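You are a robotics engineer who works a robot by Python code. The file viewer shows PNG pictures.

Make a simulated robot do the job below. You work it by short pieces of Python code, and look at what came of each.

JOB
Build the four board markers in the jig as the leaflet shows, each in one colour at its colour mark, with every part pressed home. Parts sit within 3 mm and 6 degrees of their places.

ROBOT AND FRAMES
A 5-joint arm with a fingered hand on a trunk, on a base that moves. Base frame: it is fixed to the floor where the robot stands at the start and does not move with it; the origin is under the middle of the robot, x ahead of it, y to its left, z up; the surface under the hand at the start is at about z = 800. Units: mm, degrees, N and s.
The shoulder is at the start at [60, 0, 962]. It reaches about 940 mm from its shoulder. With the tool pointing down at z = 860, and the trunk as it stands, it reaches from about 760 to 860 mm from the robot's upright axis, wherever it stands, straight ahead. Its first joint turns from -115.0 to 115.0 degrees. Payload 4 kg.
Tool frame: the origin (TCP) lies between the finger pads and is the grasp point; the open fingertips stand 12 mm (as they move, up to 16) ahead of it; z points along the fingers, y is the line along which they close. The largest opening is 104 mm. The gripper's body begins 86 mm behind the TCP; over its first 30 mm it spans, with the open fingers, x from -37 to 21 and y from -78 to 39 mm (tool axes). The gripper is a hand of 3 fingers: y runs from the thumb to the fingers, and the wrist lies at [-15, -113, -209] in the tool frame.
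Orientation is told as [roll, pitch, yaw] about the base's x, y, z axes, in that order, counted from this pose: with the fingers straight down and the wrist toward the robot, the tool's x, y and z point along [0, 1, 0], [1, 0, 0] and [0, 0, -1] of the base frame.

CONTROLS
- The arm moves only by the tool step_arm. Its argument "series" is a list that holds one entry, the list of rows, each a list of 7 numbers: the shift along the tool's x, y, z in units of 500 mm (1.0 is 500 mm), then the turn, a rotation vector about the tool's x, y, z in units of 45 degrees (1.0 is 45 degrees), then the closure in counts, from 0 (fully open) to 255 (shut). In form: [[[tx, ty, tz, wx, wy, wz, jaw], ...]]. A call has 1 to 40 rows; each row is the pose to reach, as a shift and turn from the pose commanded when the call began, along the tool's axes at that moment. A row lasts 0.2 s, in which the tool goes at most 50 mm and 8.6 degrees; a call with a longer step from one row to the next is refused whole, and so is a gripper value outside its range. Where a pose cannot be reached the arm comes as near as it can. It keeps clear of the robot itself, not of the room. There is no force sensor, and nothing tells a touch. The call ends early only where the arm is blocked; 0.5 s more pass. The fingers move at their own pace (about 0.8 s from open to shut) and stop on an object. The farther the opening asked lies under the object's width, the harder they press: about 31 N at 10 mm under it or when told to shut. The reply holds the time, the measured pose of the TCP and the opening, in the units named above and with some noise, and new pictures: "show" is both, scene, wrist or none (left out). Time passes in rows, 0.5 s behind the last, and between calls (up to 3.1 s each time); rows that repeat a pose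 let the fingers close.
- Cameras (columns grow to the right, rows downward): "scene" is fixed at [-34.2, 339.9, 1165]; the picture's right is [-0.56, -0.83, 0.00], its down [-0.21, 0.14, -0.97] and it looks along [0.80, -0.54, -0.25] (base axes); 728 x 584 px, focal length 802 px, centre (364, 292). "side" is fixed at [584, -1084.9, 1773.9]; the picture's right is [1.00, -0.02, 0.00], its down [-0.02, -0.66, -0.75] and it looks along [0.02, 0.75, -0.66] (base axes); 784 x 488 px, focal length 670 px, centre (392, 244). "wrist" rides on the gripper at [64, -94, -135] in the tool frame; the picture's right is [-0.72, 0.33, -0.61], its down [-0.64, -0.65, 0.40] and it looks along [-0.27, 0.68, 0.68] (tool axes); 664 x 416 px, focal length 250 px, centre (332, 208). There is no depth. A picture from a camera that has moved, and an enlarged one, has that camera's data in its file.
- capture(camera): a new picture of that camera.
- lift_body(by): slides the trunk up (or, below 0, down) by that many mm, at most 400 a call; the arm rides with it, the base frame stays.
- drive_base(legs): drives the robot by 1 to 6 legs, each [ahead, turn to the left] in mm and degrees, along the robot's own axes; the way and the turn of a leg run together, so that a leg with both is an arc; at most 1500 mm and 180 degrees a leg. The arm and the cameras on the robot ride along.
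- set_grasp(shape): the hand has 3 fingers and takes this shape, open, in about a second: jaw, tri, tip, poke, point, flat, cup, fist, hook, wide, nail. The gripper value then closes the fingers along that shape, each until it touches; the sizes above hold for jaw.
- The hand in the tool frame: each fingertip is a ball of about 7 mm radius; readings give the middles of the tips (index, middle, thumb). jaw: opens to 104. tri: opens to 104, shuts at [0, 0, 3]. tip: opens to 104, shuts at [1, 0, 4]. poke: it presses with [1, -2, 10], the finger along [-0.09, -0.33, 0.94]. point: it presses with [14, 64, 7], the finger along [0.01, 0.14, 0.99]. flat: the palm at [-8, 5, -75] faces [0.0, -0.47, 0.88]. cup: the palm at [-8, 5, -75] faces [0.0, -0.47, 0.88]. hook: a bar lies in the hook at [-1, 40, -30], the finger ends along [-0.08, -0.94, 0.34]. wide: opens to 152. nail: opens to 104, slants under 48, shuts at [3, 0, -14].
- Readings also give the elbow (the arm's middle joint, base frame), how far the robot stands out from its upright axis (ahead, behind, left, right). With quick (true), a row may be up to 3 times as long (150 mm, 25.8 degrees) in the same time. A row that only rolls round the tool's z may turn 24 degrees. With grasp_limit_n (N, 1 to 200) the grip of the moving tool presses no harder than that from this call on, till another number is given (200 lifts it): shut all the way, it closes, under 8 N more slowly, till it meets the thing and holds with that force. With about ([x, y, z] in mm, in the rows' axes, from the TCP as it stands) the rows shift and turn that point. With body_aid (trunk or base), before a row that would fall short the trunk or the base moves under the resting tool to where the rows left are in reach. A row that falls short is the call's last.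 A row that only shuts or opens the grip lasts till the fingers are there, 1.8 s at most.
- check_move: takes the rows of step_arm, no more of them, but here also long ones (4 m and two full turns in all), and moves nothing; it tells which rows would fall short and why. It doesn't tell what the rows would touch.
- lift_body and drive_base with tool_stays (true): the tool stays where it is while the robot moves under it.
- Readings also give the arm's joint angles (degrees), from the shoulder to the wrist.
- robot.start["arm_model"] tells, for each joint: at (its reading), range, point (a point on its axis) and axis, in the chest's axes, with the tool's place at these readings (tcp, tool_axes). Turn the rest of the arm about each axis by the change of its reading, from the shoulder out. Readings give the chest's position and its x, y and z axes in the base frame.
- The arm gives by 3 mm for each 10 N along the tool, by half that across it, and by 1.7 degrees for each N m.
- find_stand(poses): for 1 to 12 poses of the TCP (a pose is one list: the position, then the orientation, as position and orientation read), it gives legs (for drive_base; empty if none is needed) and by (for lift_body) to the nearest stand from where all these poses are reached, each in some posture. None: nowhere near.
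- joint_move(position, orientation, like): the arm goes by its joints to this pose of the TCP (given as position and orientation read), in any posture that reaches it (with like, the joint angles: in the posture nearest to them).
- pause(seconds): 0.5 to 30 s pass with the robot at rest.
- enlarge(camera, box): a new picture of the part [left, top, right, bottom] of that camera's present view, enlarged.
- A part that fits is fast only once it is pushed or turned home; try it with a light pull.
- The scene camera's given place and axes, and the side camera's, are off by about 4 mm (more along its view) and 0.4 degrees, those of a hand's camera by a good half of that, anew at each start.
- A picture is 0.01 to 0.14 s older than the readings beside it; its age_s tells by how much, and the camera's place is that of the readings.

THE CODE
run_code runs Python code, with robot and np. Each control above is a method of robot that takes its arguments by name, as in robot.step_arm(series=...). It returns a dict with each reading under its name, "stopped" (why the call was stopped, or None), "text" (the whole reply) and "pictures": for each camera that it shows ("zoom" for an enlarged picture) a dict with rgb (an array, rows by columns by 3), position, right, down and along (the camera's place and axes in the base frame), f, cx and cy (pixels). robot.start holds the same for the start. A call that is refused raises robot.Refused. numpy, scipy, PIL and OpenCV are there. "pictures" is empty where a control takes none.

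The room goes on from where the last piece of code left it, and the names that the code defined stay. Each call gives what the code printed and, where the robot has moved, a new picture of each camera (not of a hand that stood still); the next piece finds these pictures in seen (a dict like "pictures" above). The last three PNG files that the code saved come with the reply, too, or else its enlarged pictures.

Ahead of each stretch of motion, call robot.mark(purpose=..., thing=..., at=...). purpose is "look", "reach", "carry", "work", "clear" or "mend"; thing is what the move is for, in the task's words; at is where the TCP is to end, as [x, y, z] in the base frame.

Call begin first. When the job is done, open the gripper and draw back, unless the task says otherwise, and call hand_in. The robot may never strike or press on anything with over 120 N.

Request:
begin()

```text
The code runs in /workdir/runs/start0.
time_s: 0.0
position: [580.5, -343.8, 1020.0]
orientation: [-0.2, 0.0, -34.4]
width: 103.7
shape: jaw
fingertips: [[6.3, 57.9, 3.8], [-11.2, 59.4, 4.2], [0.4, -58.8, 2.3]]
joint angles: [34.8, 20.8, 0.0, 81.2, 0.0, 41.0, -0.3]
elbow: [187.3, -87.4, 1268.0]
trunk travel left (down, up): [-475.0, 515.0]
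robot x, y, heading: [-0.5, 0.2, -0.0]
stands out: [643.0, 286.0, 326.0, 403.0]
chest position: [0.0, -0.0, 961.9]
chest axes: [[1.0, 0.0, 0.0], [0.0, 1.0, 0.0], [0.0, 0.0, 1.0]]
at 0 s; pictures: scene, wrist, side
```

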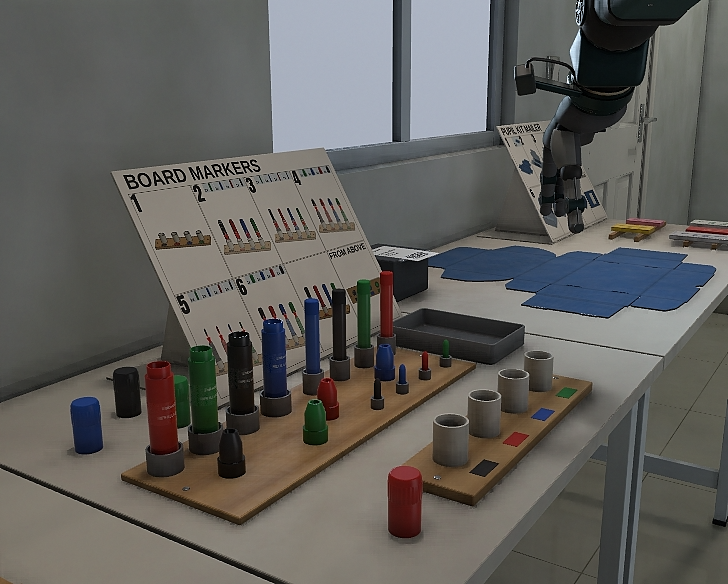

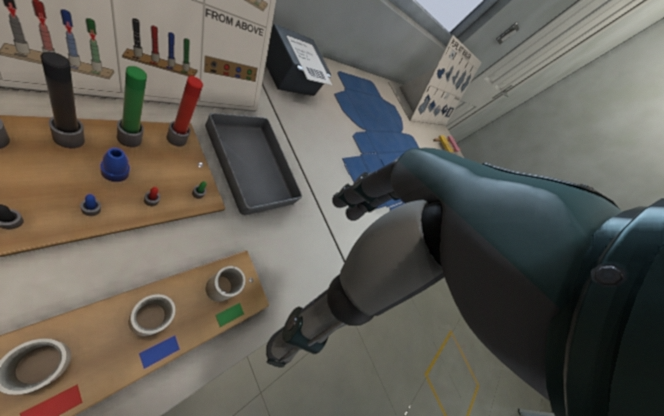

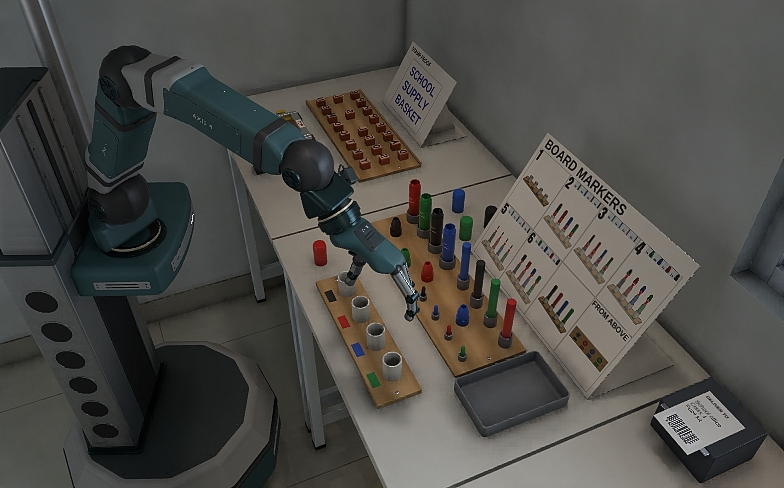

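```python
print(robot.start.keys())
print(robot.start['arm_model'])
print(robot.start['text'])
from PIL import Image
def zoom(cam,box,name):
    r=robot.enlarge(camera=cam,box=box)
    p=r['pictures']['zoom']
    Image.fromarray(p['rgb']).save(name)
    print(name,p['rgb'].shape,p['f'],p['cx'],p['cy'])
    return p
z1=zoom('scene',[100,135,400,385],'a.png')
z2=zoom('side',[470,120,710,400],'b.png')
```

```text
dict_keys(['stopped', 'text', 'time_s', 'position', 'orientation', 'width', 'shape', 'fingertips', 'joint angles', 'elbow', 'trunk travel left (down, up)', 'robot x, y, heading', 'stands out', 'chest position', 'chest axes', 'pictures', 'arm_model'])
{'at': [34.79, 20.78, 0.0, 81.24, 0.0, 40.97, -0.33], 'range': [[-112.0, 112.0], [-18.0, 155.0], [0.0, 0.0], [2.0, 147.0], [0.0, 0.0], [-115.0, 115.0], [-172.0, 172.0]], 'point': [[60.0, 0.0, -99.9], [60.0, 0.0, 0.1], [89.6, -20.6, 95.3], [187.6, -88.6, 304.1], [285.1, -156.4, 317.0], [478.8, -290.9, 266.8], [513.4, -315.0, 210.9]], 'axis': [[0.0, 0.0, -1.0], [0.5705, 0.8213, 0.0], [0.0, 0.0, 0.0], [0.5705, 0.8213, 0.0], [0.0, 0.0, 0.0], [0.5705, 0.8213, 0.0], [0.4944, -0.3434, -0.7985]], 'slides': [False, False, False, False, False, False, False], 'tcp': [580.5, -343.4, 57.6], 'tool_axes': [[0.5667, 0.8239, -0.0035], [0.8239, -0.5667, 0.0002], [-0.0018, -0.003, -1.0]]}
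time_s: 0.0
position: [580.5, -343.8, 1020.0]
orientation: [-0.2, 0.0, -34.4]
width: 103.7
shape: jaw
fingertips: [[6.3, 57.9, 3.8], [-11.2, 59.4, 4.2], [0.4, -58.8, 2.3]]
joint angles: [34.8, 20.8, 0.0, 81.2, 0.0, 41.0, -0.3]
elbow: [187.3, -87.4, 1268.0]
trunk travel left (down, up): [-475.0, 515.0]
robot x, y, heading: [-0.5, 0.2, -0.0]
stands out: [643.0, 286.0, 326.0, 403.0]
chest position: [0.0, -0.0, 961.9]
chest axes: [[1.0, 0.0, 0.0], [0.0, 1.0, 0.0], [0.0, 0.0, 1.0]]
a.png (584, 728, 3) 1874.1 630.3 366.8
b.png (488, 784, 3) 1168.4 100.8 216.1
at 0 s; pictures: a.png, b.png
```

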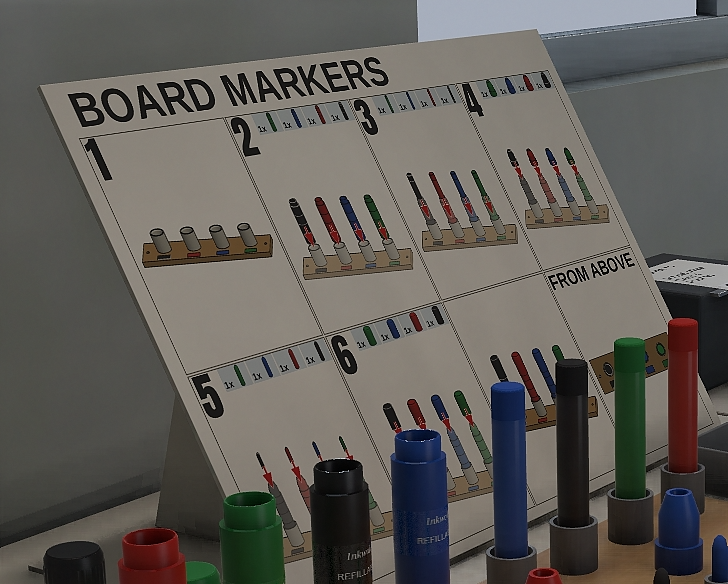

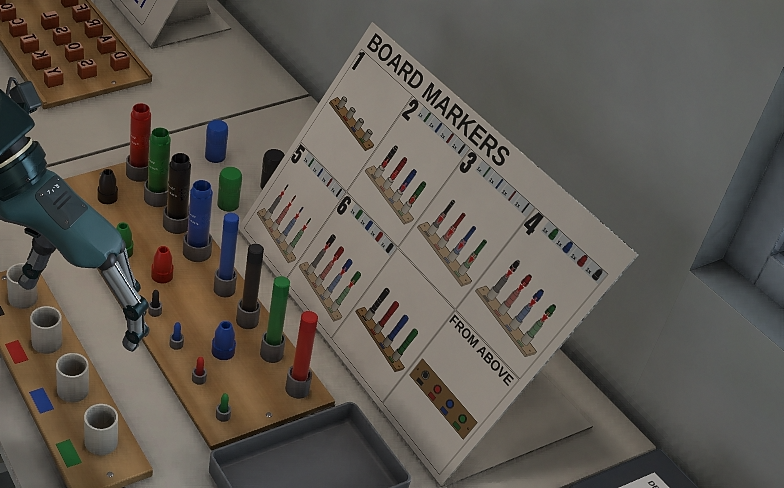

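```python
z1=zoom('scene',[185,165,305,265],'a.png')
z2=zoom('scene',[255,155,375,255],'b.png')
z3=zoom('side',[480,200,610,330],'c.png')
```

```text
a.png (584, 728, 3) 4685.2 1059.0 741.7
b.png (584, 728, 3) 4685.2 650.2 800.1
c.png (488, 784, 3) 2516.5 -182.3 165.2
at 0 s; pictures: a.png, b.png, c.png
```

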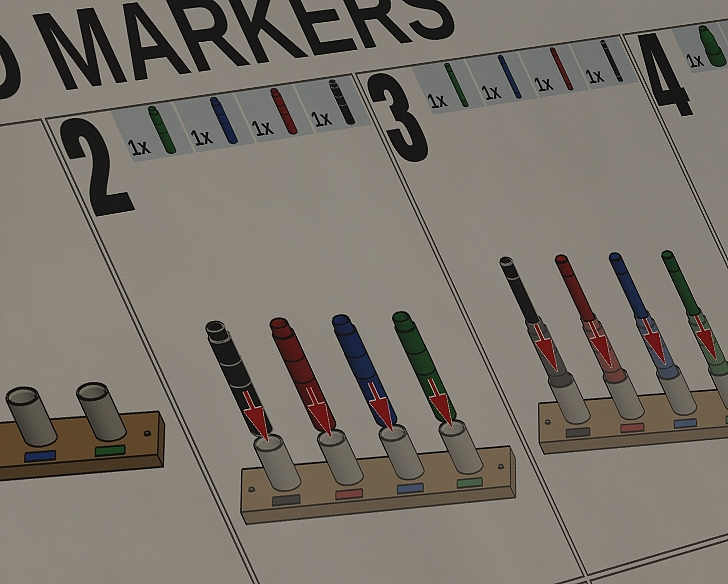

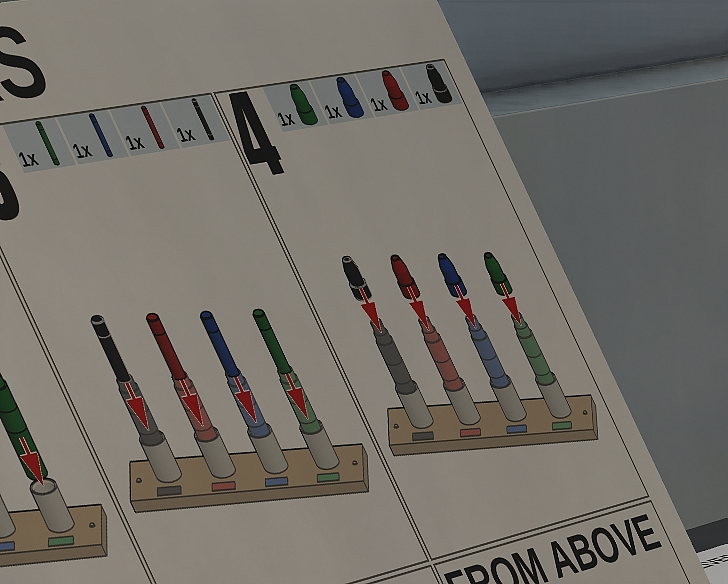

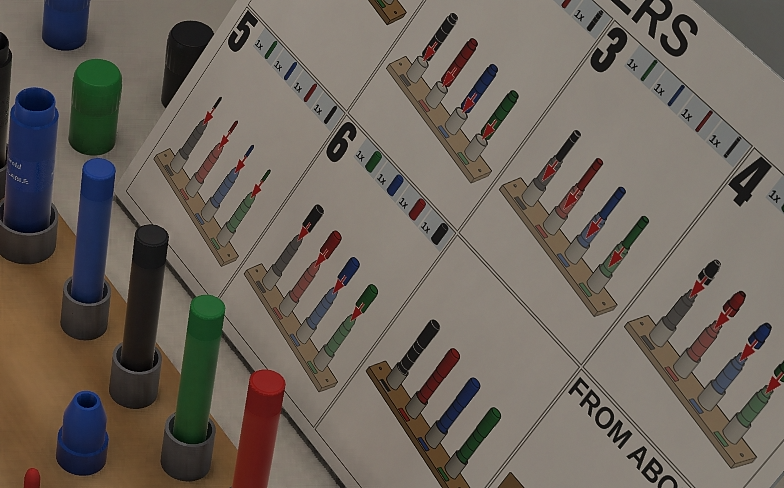

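```python
z1=zoom('scene',[60,330,260,490],'a.png')
z2=zoom('scene',[280,260,480,460],'b.png')
z3=zoom('scene',[370,330,610,550],'c.png')
```

```text
a.png (584, 728, 3) 2920.2 1106.6 -137.5
b.png (584, 728, 3) 2342.6 317.3 93.4
c.png (584, 728, 3) 2129.6 29.5 -100.9
at 0 s; pictures: a.png, b.png, c.png
```

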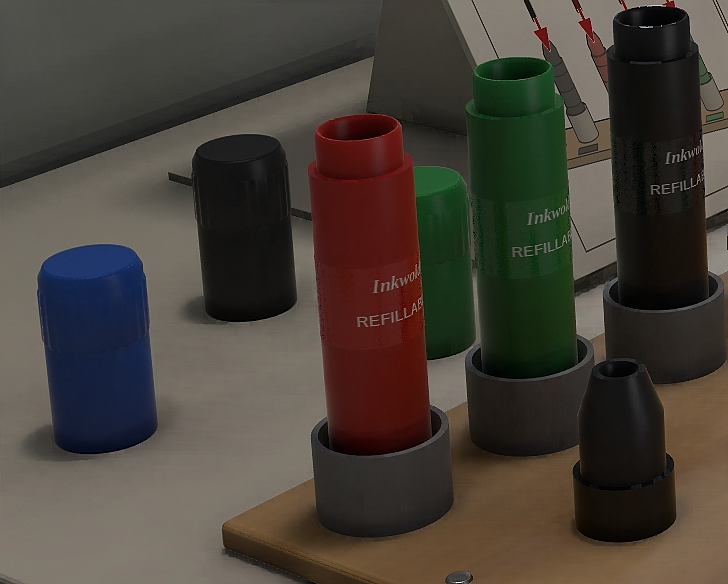

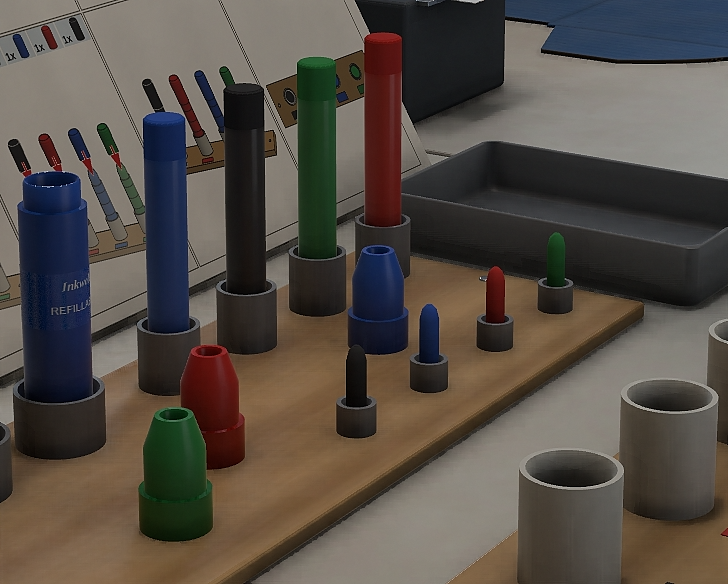

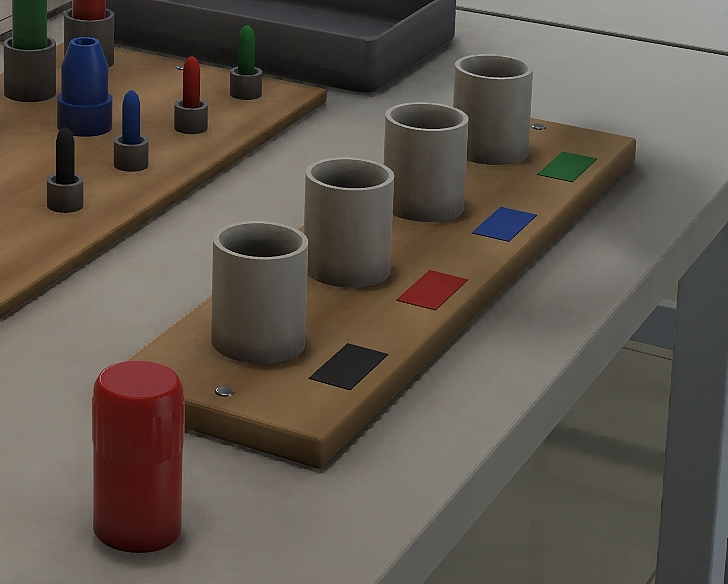

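```python
s1=zoom('side',[375,170,515,280],'a.png')
s2=zoom('side',[405,250,545,380],'b.png')
s3=zoom('side',[295,230,435,415],'c.png')
```

```text
a.png (488, 784, 3) 2974.1 156.9 328.3
b.png (488, 784, 3) 2516.5 80.4 -22.5
c.png (488, 784, 3) 1768.4 463.2 36.9
at 0 s; pictures: a.png, b.png, c.png
```

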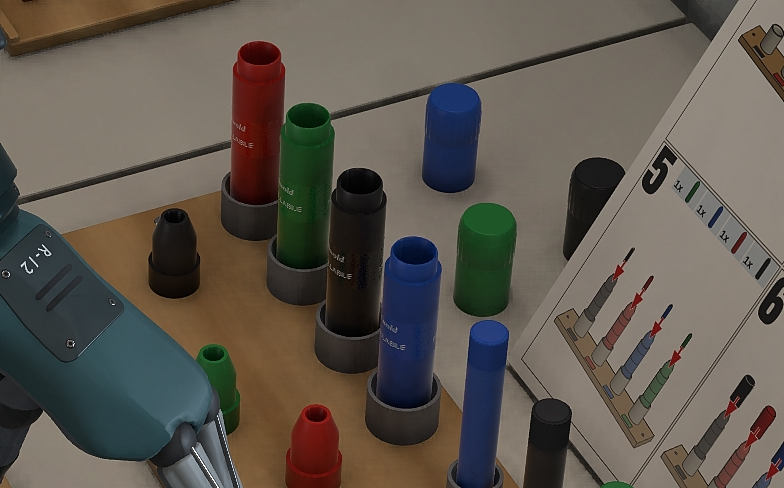

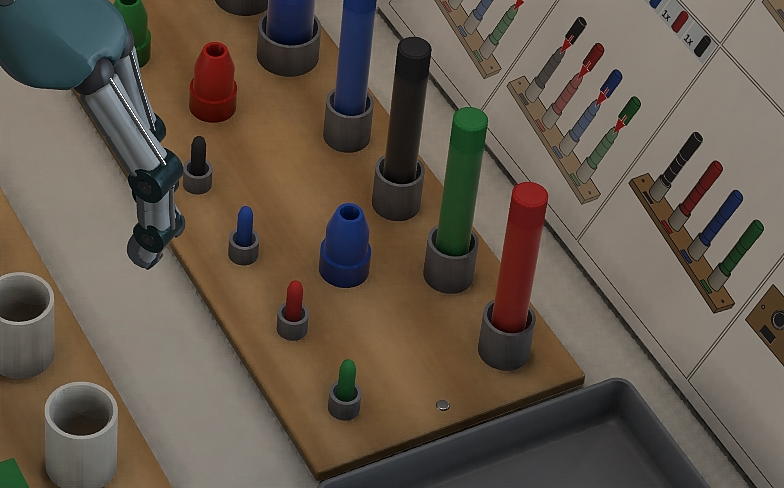

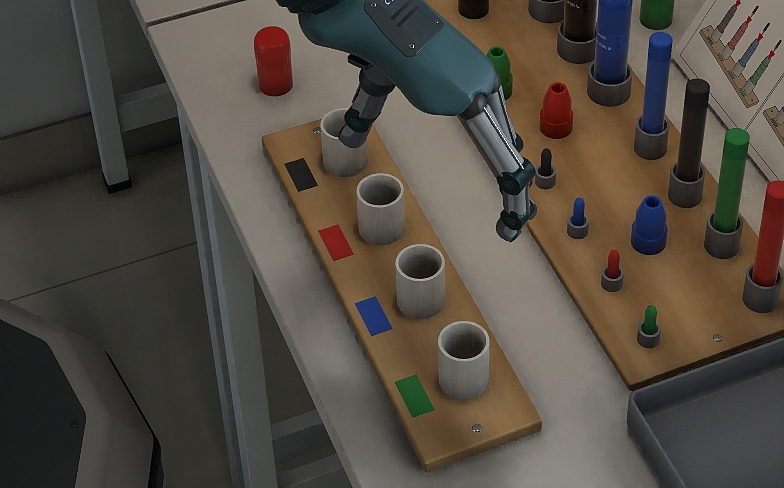

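```python
np.set_printoptions(precision=2,suppress=True,linewidth=160)
for k,p in robot.start['pictures'].items():
    print(k,{a:b for a,b in p.items() if a!='rgb'})
def ray(p,u,v):
    d=np.array(p['along'],float)+np.array(p['right'],float)*(u-p['cx'])/p['f']+np.array(p['down'],float)*(v-p['cy'])/p['f']
    return np.array(p['position'],float),d/np.linalg.norm(d)
def proj(p,X):
    X=np.asarray(X,float)-np.array(p['position'],float)
    z=X@np.array(p['along'],float)
    return np.stack([p['cx']+p['f']*(X@np.array(p['right'],float))/z,p['cy']+p['f']*(X@np.array(p['down'],float))/z],-1)
def tri(*obs):
    A=np.zeros((3,3));b=np.zeros(3);rs=[]
    for p,u,v in obs:
        o,d=ray(p,u,v);M=np.eye(3)-np.outer(d,d);A+=M;b+=M@o;rs.append((o,M))
    X=np.linalg.solve(A,b)
    return X,max(np.linalg.norm(M@(X-o)) for o,M in rs)
def onz(p,u,v,z):
    o,d=ray(p,u,v);return o+d*(z-o[2])/d[2]
pts={
'bar_red':((z1,358.5,127),(s1,259.5,53)),
'bar_green':((z1,512.5,68.5),(s1,309,115)),
'bar_black':((z1,651,17),(s1,359,181)),
'bar_blue':((z2,52,179),(s1,412,250)),
'core_blue':((z2,163.5,118),(s1,489,332)),
'core_black':((z2,243.5,89),(s2,414,48)),
'core_green':((z2,316.5,62),(s2,470,119)),
'core_red':((z2,383,37),(s2,530,194)),
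'cone_black':((z1,618,369),(s1,174,216)),
'cone_green':((z2,173,414),(s1,213,353)),
'cone_red':((z2,208,351),(s2,215,50)),
'cone_blue':((z2,378,250),(s2,349,212)),
'nib_black':((z2,356,346),(s2,199,138)),
'nib_blue':((z2,429,305),(s2,246,208)),
'nib_red':((z2,495.5,267),(s2,295,282)),
'nib_green':((z2,556,233),(s2,348,361)),
'cap_blue':((z1,90,260),(s1,454,97)),
'cap_black':((z1,238,148),(s1,599,171)),
'cap_green':((z1,425,179),(s1,488,219)),
'cap_red':((z3,138,379),(s3,272,37)),
'jig_black':((z3,260,239),(s3,344,126)),
'jig_red':((z3,349.5,173),(s3,380,192)),
'jig_blue':((z3,426.5,116),(s3,420,263)),
'jig_green':((z3,493.5,67),(s3,464,341)),
'screw1':((z3,538,127),(s3,477,428)),
'screw2':((z3,224,392),(s3,317,130)),
'jigcorner':((z3,635,139),(s3,427,464)),
'jigcorner2':((z3,321,438),(s3,262,138)),
'boardcorner':((z2,643,303),(s2,318,474)),
}
P0={}
for k,o in pts.items():
    X,e=tri(*o);P0[k]=X;print(k,X,round(e,2), 'r',round(np.hypot(X[0]-60,X[1]),1),'az',round(np.degrees(np.arctan2(X[1],X[0]-60)),1))
```

```text
scene {'position': array([ -34.2,  339.9, 1165. ]), 'right': array([-0.56, -0.83,  0.  ]), 'down': array([-0.21,  0.14, -0.97]), 'along': array([ 0.8 , -0.54, -0.25]), 'f': 802.3, 'cx': 364.0, 'cy': 292.0, 'age_s': 0.049}
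wrist {'position': array([ 539.7, -235.6, 1155.1]), 'right': array([-0.14, -0.78,  0.62]), 'down': array([-0.9 , -0.16, -0.4 ]), 'along': array([ 0.41, -0.61, -0.68]), 'f': 249.6, 'cx': 332.0, 'cy': 208.0, 'age_s': 0.052}
side {'position': array([  584. , -1084.9,  1773.9]), 'right': array([ 1.  , -0.02,  0.  ]), 'down': array([-0.02, -0.66, -0.75]), 'along': array([ 0.02,  0.75, -0.66]), 'f': 670.4, 'cx': 392.0, 'cy': 244.0, 'age_s': 0.037}
bar_red [662.46 101.43 912.48] 0.46 r 610.9 az 9.6
bar_green [683.62  50.22 912.83] 0.4 r 625.6 az 4.6
bar_black [703.84  -0.96 913.06] 0.14 r 643.8 az -0.1
bar_blue [724.09 -52.21 913.73] 0.09 r 666.1 az -4.5
core_blue [ 751.57 -117.44  921.41] 0.41 r 701.5 az -9.6
core_black [ 772.39 -168.73  921.55] 0.61 r 732.1 az -13.3
core_green [ 793.23 -219.94  921.96] 0.76 r 765.5 az -16.7
core_red [ 814.21 -270.96  922.53] 0.85 r 801.4 az -19.8
cone_black [618.93  52.34 849.48] 1.06 r 561.4 az 5.3
cone_green [634.35 -50.08 850.33] 0.8 r 576.5 az -5.0
cone_red [679.9  -92.72 850.45] 0.48 r 626.8 az -8.5
cone_blue [ 739.67 -214.6   851.54] 0.15 r 712.7 az -17.5
nib_black [ 667.9  -152.64  843.58] 0.49 r 626.8 az -14.1
nib_blue [ 688.81 -203.7   844.01] 0.37 r 661.0 az -17.9
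nib_red [ 709.38 -254.64  844.75] 0.08 r 697.5 az -21.4
nib_green [ 730.31 -305.56  845.1 ] 0.09 r 736.7 az -24.5
cap_blue [766.71 145.72 850.74] 0.37 r 721.6 az 11.7
cap_black [833.13  81.78 851.22] 0.34 r 777.4 az 6.0
cap_green [773.17  44.06 851.82] 0.58 r 714.5 az 3.5
cap_red [456.5  -31.32 851.74] 2.05 r 397.7 az -4.5
jig_black [ 516.81 -133.18  852.23] 1.03 r 475.8 az -16.3
jig_red [ 544.68 -202.49  853.08] 0.8 r 525.3 az -22.7
jig_blue [ 572.97 -271.52  853.96] 0.88 r 580.4 az -27.9
jig_green [ 601.54 -340.68  854.31] 0.94 r 639.8 az -32.2
screw1 [ 609.23 -381.12  814.73] 0.77 r 668.5 az -34.8
screw2 [492.5  -96.83 812.51] 1.83 r 443.2 az -12.6
jigcorner [ 575.64 -408.26  813.84] 1.38 r 657.7 az -38.4
jigcorner2 [ 450.   -103.98  811.76] 2.0 r 403.6 az -14.9
boardcorner [ 714.45 -344.39  809.17] 0.03 r 739.5 az -27.8
at 0 s; pictures: none, as the robot has not moved
```

```python
from scipy.spatial.transform import Rotation as Rot
from PIL import ImageDraw
R0=np.array([[0,1,0],[1,0,0],[0,0,-1.]]).T
def Rof(o): return Rot.from_euler('xyz',o,degrees=True).as_matrix()@R0
st=robot.start
print(Rof(st['orientation']).T)
def tips(r): return np.array(r['position'])+np.array(r['fingertips'])@Rof(r['orientation']).T
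T=tips(st);print(T)
def zoomat(cam,X,mm=None,k=6,base=None):
    p=robot.start['pictures'][cam] if base is None else base
    u,v=proj(p,X);H,W=p['rgb'].shape[:2]
    w,h=W/k,H/k
    l=min(max(u-w/2,0),W-w);t=min(max(v-h/2,0),H-h)
    r=robot.enlarge(camera=cam,box=[int(round(l)),int(round(t)),int(round(l+w)),int(round(t+h))])
    q=r['pictures']['zoom'];q['cam']=cam;q['r']={a:b for a,b in r.items() if a not in('pictures','text')}
    return q
def show(p,name,marks=(),gain=1.0,rad=0):
    im=Image.fromarray(np.clip(255*(p['rgb']/255.)**(1/gain),0,255).astype(np.uint8));d=ImageDraw.Draw(im)
    for X in marks:
        u,v=proj(p,X);d.line([u-5,v,u+5,v],fill=(255,255,0));d.line([u,v-5,u,v+5],fill=(255,255,0))
        if rad:
            rr=rad*p['f']/((np.array(X)-p['position'])@p['along']);d.ellipse([u-rr,v-rr,u+rr,v+rr],outline=(255,255,0))
    im.save(name)
a=zoomat('scene',T.mean(0)+[0,0,30]);show(a,'a.png',T,1.5,7)
b=zoomat('side',T.mean(0)+[0,0,20]);show(b,'b.png',T,1.5,7)
print(a['r'])
print({k:(v if k!='rgb' else 0) for k,v in a.items() if k!='r'})
np.set_printoptions(precision=4)
print(a['right'],a['down'],a['along'])
np.set_printoptions(precision=2)
w=robot.start['pictures']['wrist'];show(w,'c.png',list(T)+list(P0.values()),1.2)
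```

```text
[[ 0.56  0.83 -0.  ]
 [ 0.83 -0.56 -0.  ]
 [-0.   -0.   -1.  ]]
[[ 631.83 -371.32 1016.18]
 [ 623.18 -386.61 1015.84]
 [ 532.2  -310.26 1017.7 ]]
{'stopped': None, '6.02 times; it has an f, cx and cy of its own': ''}
{'position': array([ -34.2,  339.9, 1165. ]), 'right': array([-0.56, -0.83,  0.  ]), 'down': array([-0.21,  0.14, -0.97]), 'along': array([ 0.8 , -0.54, -0.25]), 'f': 4826.8, 'cx': -818.2, 'cy': 884.6, 'age_s': 0.049, 'rgb': 0, 'cam': 'scene'}
[-0.5603 -0.8283  0.    ] [-0.2062  0.1394 -0.9685] [ 0.8023 -0.5426 -0.2489]
at 0 s; pictures: a.png, b.png, c.png
```

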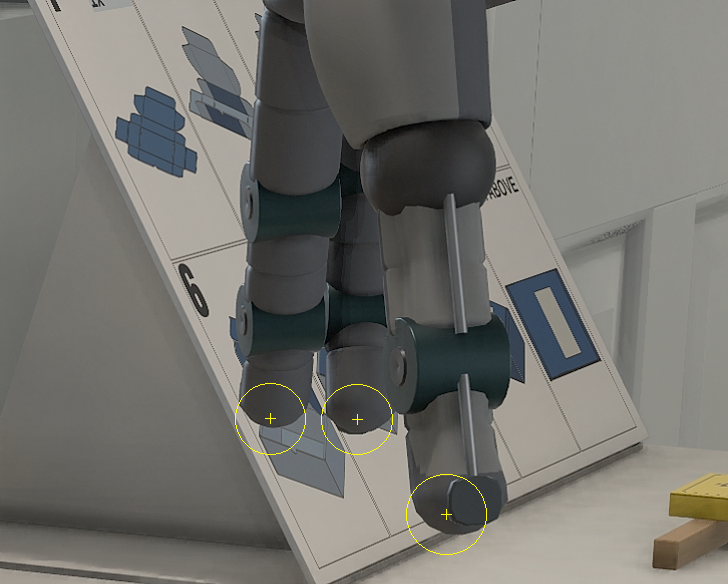

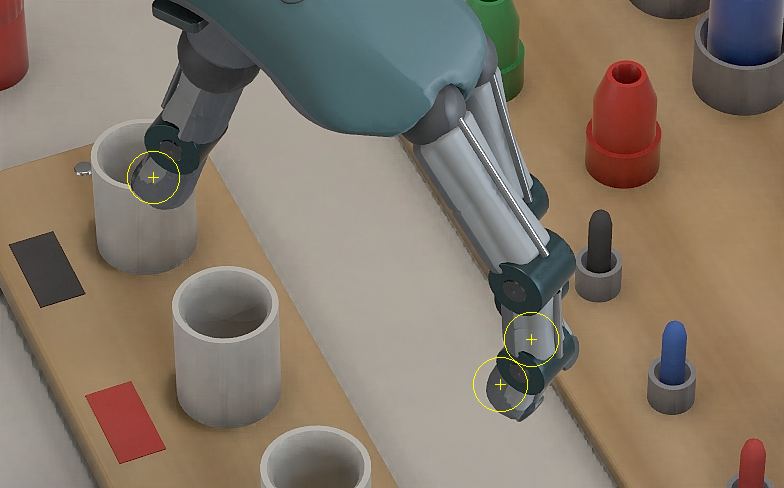

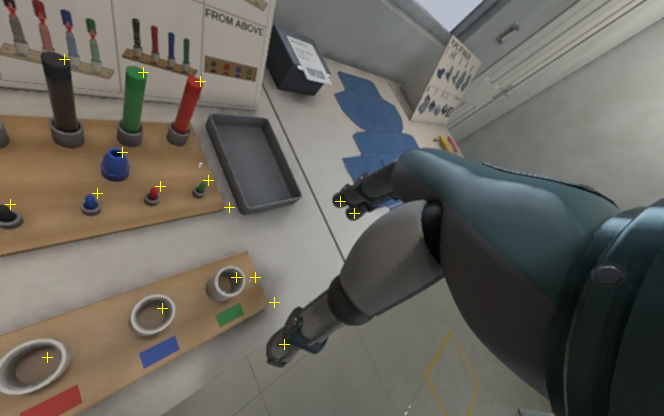

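```python
Z={}
hts={'bar':104,'core':112,'cone':42,'nib':35,'cap':50,'jig':40}
for k,X in P0.items():
    t=k.split('_')[0]
    if t in hts:
        c=X-[0,0,hts[t]/2]
        Z[k,'scene']=zoomat('scene',c,k=6 if hts[t]<60 else 4)
        Z[k,'side']=zoomat('side',c,k=6)
Zw=[]
for box in [[0,20,221,159],[20,120,241,259],[100,230,321,369],[0,277,221,416],[220,140,441,279],[200,277,421,416]]:
    Zw.append(robot.enlarge(camera='wrist',box=box)['pictures']['zoom'])
Ztip={'scene':a,'side':b}
def tile(ps,name,cols=2,gain=1.4):
    ims=[p['rgb'] if isinstance(p,dict) else p for p in ps]
    h=max(i.shape[0] for i in ims);w=max(i.shape[1] for i in ims)
    rows=(len(ims)+cols-1)//cols
    out=np.zeros((rows*h,cols*w,3),np.uint8)
    for n,i in enumerate(ims):
        out[n//cols*h:n//cols*h+i.shape[0],n%cols*w:n%cols*w+i.shape[1]]=i
    Image.fromarray(np.clip(255*(out/255.)**(1/gain),0,255).astype(np.uint8)).save(name)
tile(Zw,'a.png',2,1.2)
tile([Z['bar_red','scene'],Z['core_blue','scene'],Z['cone_green','scene'],Z['jig_black','scene']],'b.png')
```

```text
at 0 s; pictures: a.png, b.png
```

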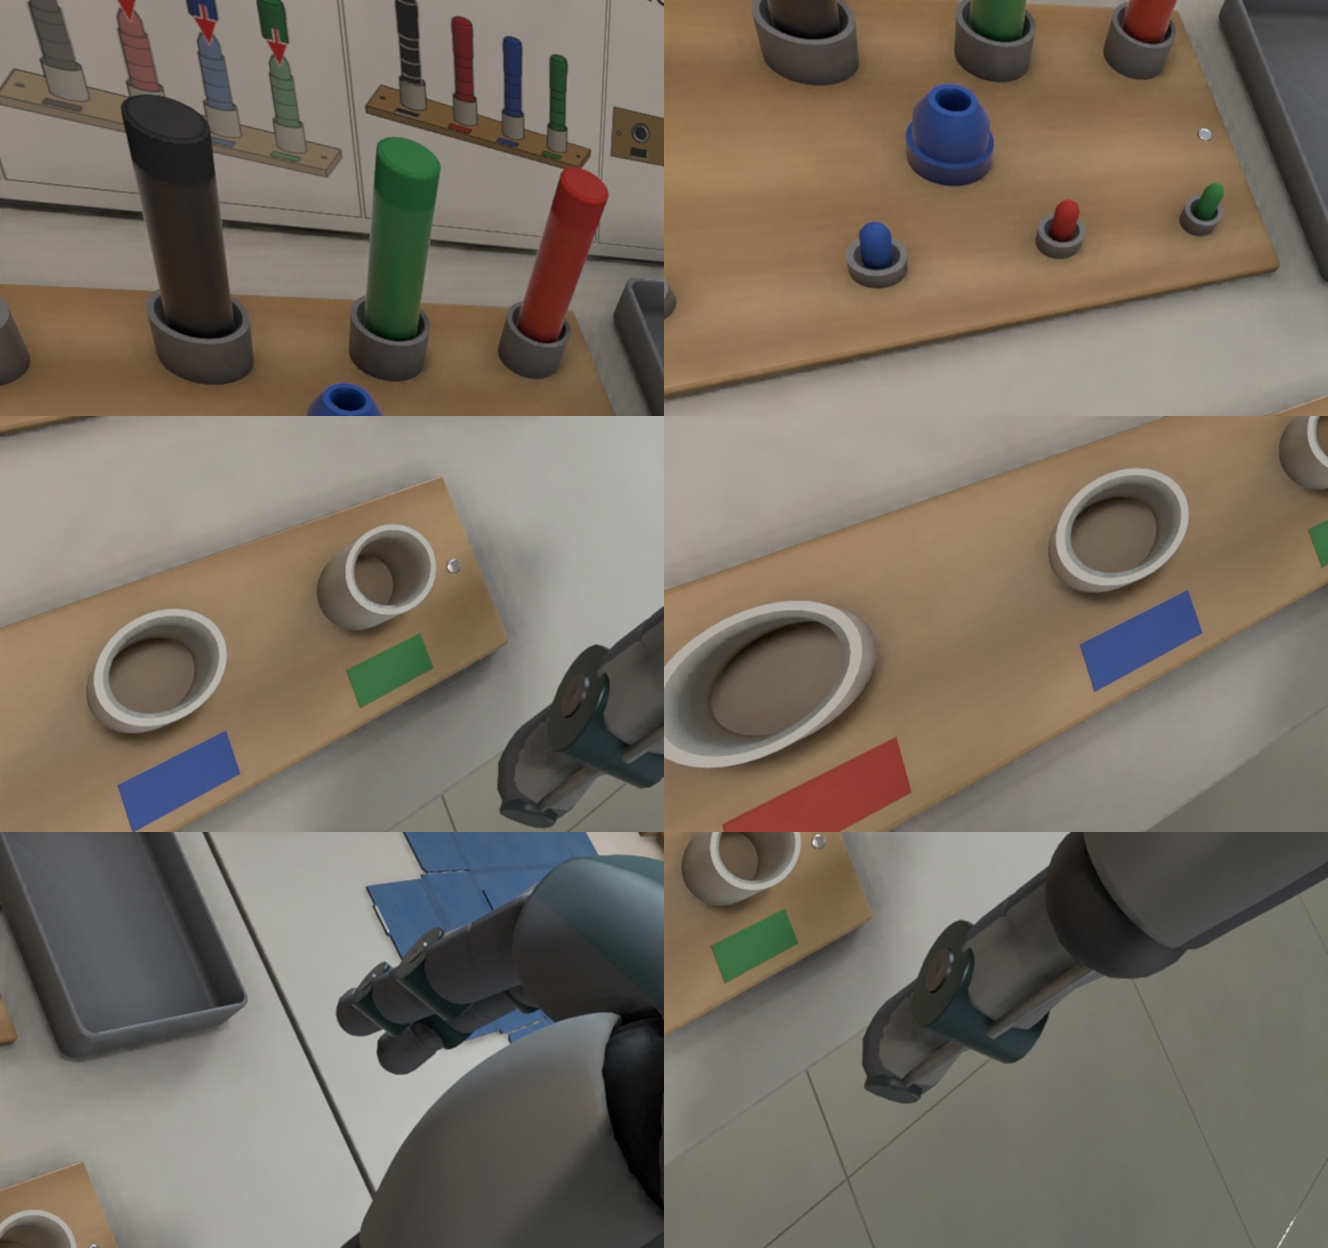

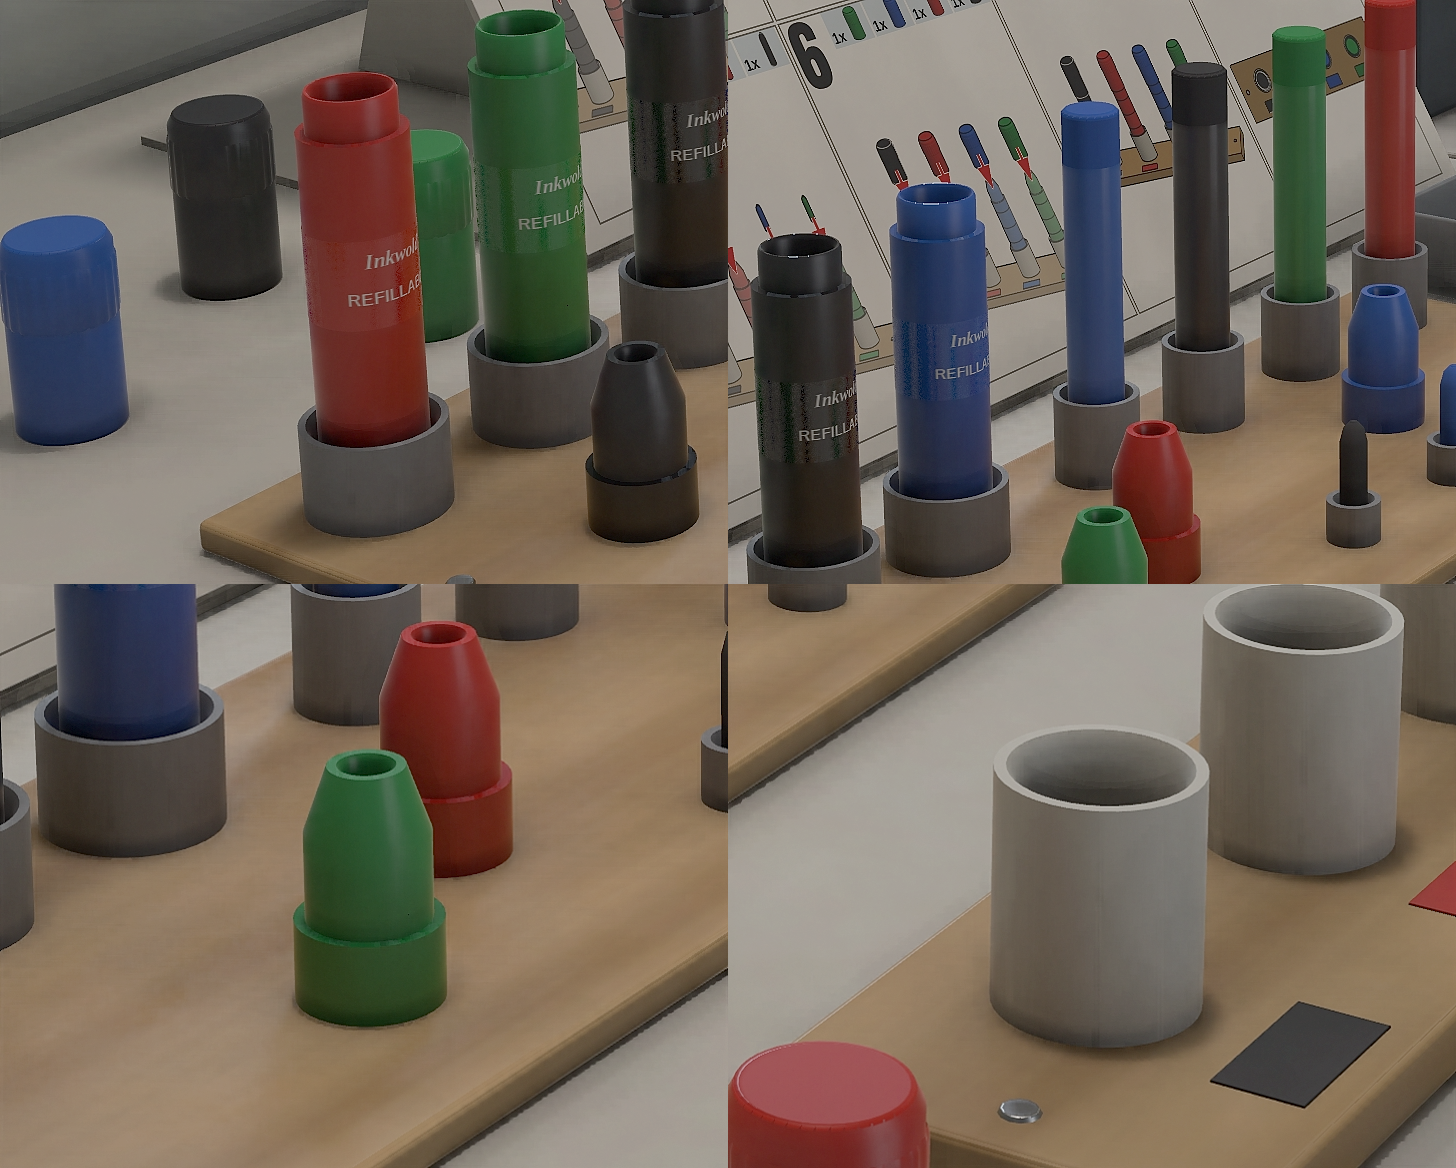

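```python
from scipy.optimize import least_squares
for p in (z1,z2,z3): p['cam']='scene'
for p in (s1,s2,s3): p['cam']='side'
for p in Zw: p['cam']='wrist'
obs=[]
for k,o in pts.items():
    for p,u,v in o: obs.append((k,p,u,v,1.0 if not k.startswith('nib') else 2.0))
for k,p,u,v,s in [('core_black',Zw[0],166,118,1.5),('core_green',Zw[0],408,159,1.5),('core_red',Zw[0],583,187,1.5),
  ('cone_blue',Zw[1],289,99,1),('screw3',Zw[1],541,134,1),('boardcorner',Zw[1],613,265,2),
  ('jig_blue',Zw[2],160.5,251.5,1),('jig_green',Zw[2],391,155,1),('screw1',Zw[2],453,150,1),('jigcorner',Zw[2],506,226,2),('jig_blue',Zw[3],458,111,1),
  ('screw3',s2,443,405,1),('screw3',z2,484,277,2)]:
    obs.append((k,p,u,v,s))
P0['screw3']=tri((s2,443,405),(z2,484,277))[0]
names=list(P0)
def corr(p,c):
    q=dict(p);R=Rot.from_rotvec(np.radians(c[3:])).as_matrix()
    q['position']=np.array(p['position'])+c[:3]
    for a in('right','down','along'): q[a]=R@np.array(p[a])
    return q
cams=['scene','side','wrist']
def res(x):
    C={c:x[6*i:6*i+6] for i,c in enumerate(cams)};P={k:x[18+3*i:21+3*i] for i,k in enumerate(names)}
    r=[]
    for k,p,u,v,s in obs: r+=list((proj(corr(p,C[p['cam']]),P[k])-[u,v])/s)
    for c in cams:
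        f=0.55 if c=='wrist' else 1
        r+=list(C[c][:3]/(3*f))+list(C[c][3:]/(0.3*f))
    for t in hts:
        zz=np.array([P[k][2] for k in names if k.startswith(t+'_')]);r+=list((zz-zz.mean())/0.25)
    return np.array(r)
x0=np.concatenate([np.zeros(18)]+[P0[k] for k in names])
sol=least_squares(res,x0,loss='soft_l1')
C={c:sol.x[6*i:6*i+6] for i,c in enumerate(cams)};P1={k:sol.x[18+3*i:21+3*i] for i,k in enumerate(names)}
print(C,np.sqrt((sol.fun**2).mean()))
for k in names: print(k,P1[k],P1[k]-P0[k])
show(corr(Ztip['scene'],C['scene']),'a.png',T,1.5,7);show(corr(Ztip['side'],C['side']),'b.png',T,1.5,7)
show(corr(Zw[4],C['wrist']),'c.png',T,1.5,7)
```

```text
{'scene': array([ 2.36,  1.05,  0.23,  0.43,  0.03, -0.13]), 'side': array([-0.87,  1.32,  4.33, -0.11,  0.07,  0.18]), 'wrist': array([-0.31, -0.73, -0.94, -0.04,  0.09,  0.15])} 0.3961947668077095
bar_red [657.37 104.72 912.5 ] [-5.08  3.29  0.01]
bar_green [678.66  53.82 912.44] [-4.96  3.6  -0.39]
bar_black [699.06   2.96 912.38] [-4.78  3.92 -0.68]
bar_blue [719.59 -48.05 912.49] [-4.5   4.16 -1.25]
core_blue [ 747.35 -113.04  919.57] [-4.22  4.4  -1.84]
core_black [ 768.53 -164.24  919.52] [-3.86  4.49 -2.03]
core_green [ 789.32 -215.28  919.46] [-3.9   4.66 -2.5 ]
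core_red [ 810.55 -266.17  919.49] [-3.66  4.79 -3.04]
cone_black [614.15  56.18 849.21] [-4.78  3.84 -0.27]
cone_green [629.9  -45.61 849.2 ] [-4.45  4.47 -1.13]
cone_red [675.57 -88.16 849.11] [-4.33  4.57 -1.34]
cone_blue [ 736.29 -210.18  849.17] [-3.38  4.42 -2.37]
nib_black [ 663.81 -147.79  841.69] [-4.1   4.85 -1.9 ]
nib_blue [ 684.91 -198.76  841.69] [-3.9   4.94 -2.33]
nib_red [ 705.77 -249.61  841.71] [-3.6   5.03 -3.03]
nib_green [ 726.92 -300.51  841.7 ] [-3.39  5.04 -3.39]
cap_blue [761.68 148.6  851.21] [-5.04  2.88  0.46]
cap_black [828.22  84.87 851.14] [-4.91  3.09 -0.09]
cap_green [768.49  47.48 851.23] [-4.68  3.42 -0.59]
cap_red [451.59 -26.46 851.11] [-4.91  4.86 -0.64]
jig_black [ 512.52 -127.79  850.72] [-4.29  5.38 -1.51]
jig_red [ 540.7  -197.03  850.76] [-3.98  5.45 -2.32]
jig_blue [ 568.63 -265.33  850.81] [-4.34  6.18 -3.15]
jig_green [ 597.34 -335.18  850.74] [-4.2   5.5  -3.58]
screw1 [ 606.2  -376.16  810.69] [-3.03  4.96 -4.04]
screw2 [488.2 -91.9 811.1] [-4.29  4.93 -1.41]
jigcorner [ 571.88 -402.65  809.46] [-3.76  5.61 -4.37]
jigcorner2 [445.79 -98.96 810.35] [-4.21  5.02 -1.41]
boardcorner [ 711.28 -339.17  805.42] [-3.17  5.21 -3.75]
screw3 [ 776.13 -300.54  807.44] [-3.37  4.13 -2.93]
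at 0 s; pictures: a.png, b.png, c.png
```

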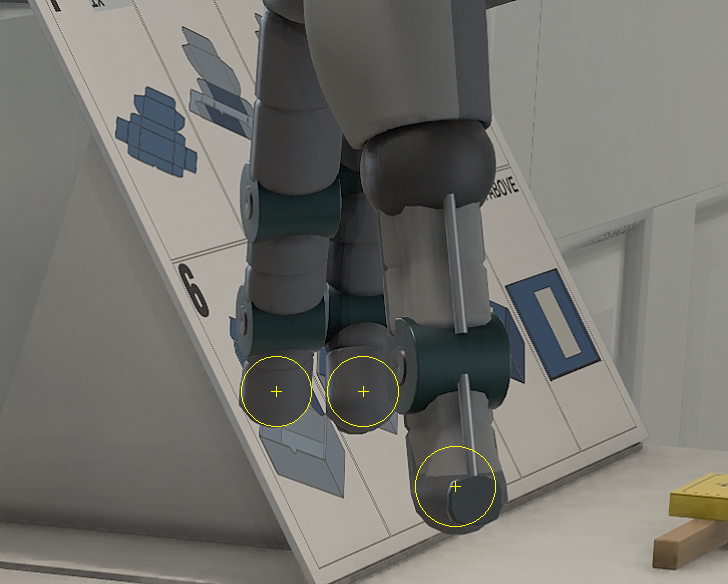

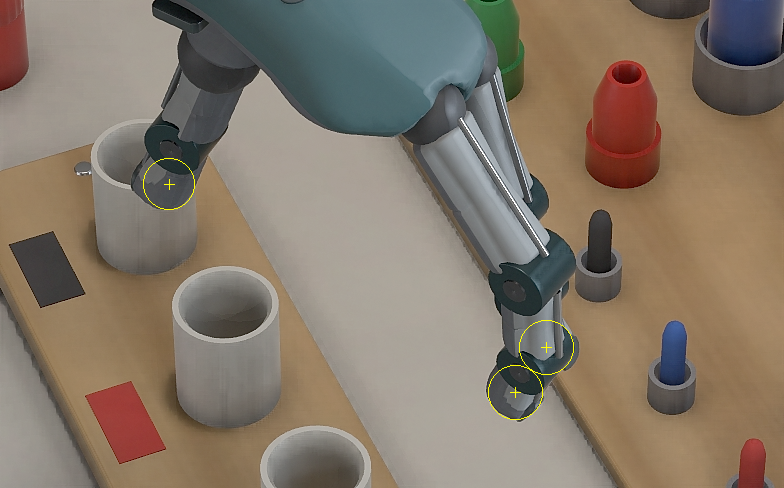

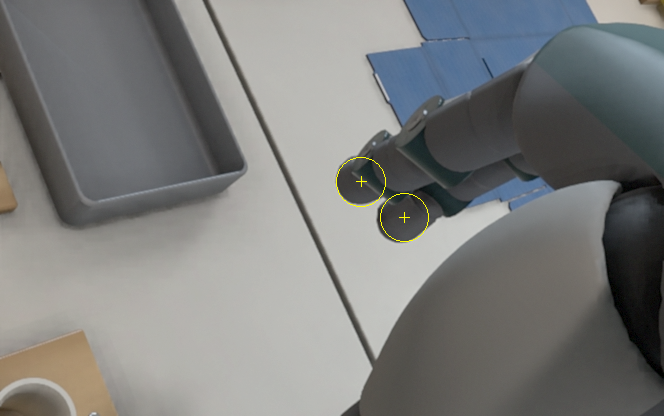

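```python
import cv2
def cc(p): return corr(p,C[p['cam']])
def rect(p,X,zr,hw=25,s=8,gain=1.5,grid=True):
    # picture resampled on the vertical plane through X that faces the camera
    d=np.array(X)-p['position'];d[2]=0;d/=np.linalg.norm(d);e=np.array([d[1],-d[0],0])
    us=np.arange(-hw,hw,1/s);zs=np.arange(zr[1],zr[0],-1/s)
    G=np.array([X[0],X[1],0])+us[None,:,None]*e+zs[:,None,None]*np.array([0,0,1.])
    uv=proj(p,G).astype(np.float32)-0.5
    im=cv2.remap(p['rgb'],uv[...,0],uv[...,1],cv2.INTER_CUBIC)
    im=np.clip(255*(im/255.)**(1/gain),0,255).astype(np.uint8)
    if grid:
        I=Image.fromarray(im);D=ImageDraw.Draw(I)
        for z in range(int(np.ceil(zr[0]/5)*5),int(zr[1])+1,5):
            v=(zr[1]-z)*s;D.line([0,v,12 if z%10 else 22,v],fill=(255,255,0));D.line([2*hw*s-12,v,2*hw*s,v],fill=(255,255,0))
            if z%10==0:D.text((24,v-5),str(z),fill=(255,255,0))
        for u in range(-hw//5*5,hw,5):
            D.line([(u+hw)*s,0,(u+hw)*s,10 if u else 25],fill=(255,255,0))
        im=np.array(I)
    return im
tile([rect(cc(Z[k,'scene']),P1[k],(795,930),25,8) for k in['bar_red','bar_blue','core_blue']],'a.png',3,1)
tile([rect(cc(Z[k,'scene']),P1[k],(790,862),22,10) for k in['cone_green','nib_black','cap_red','jig_black','cap_blue','cone_black']],'b.png',3,1)
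```

```text
at 0 s; pictures: a.png, b.png
```

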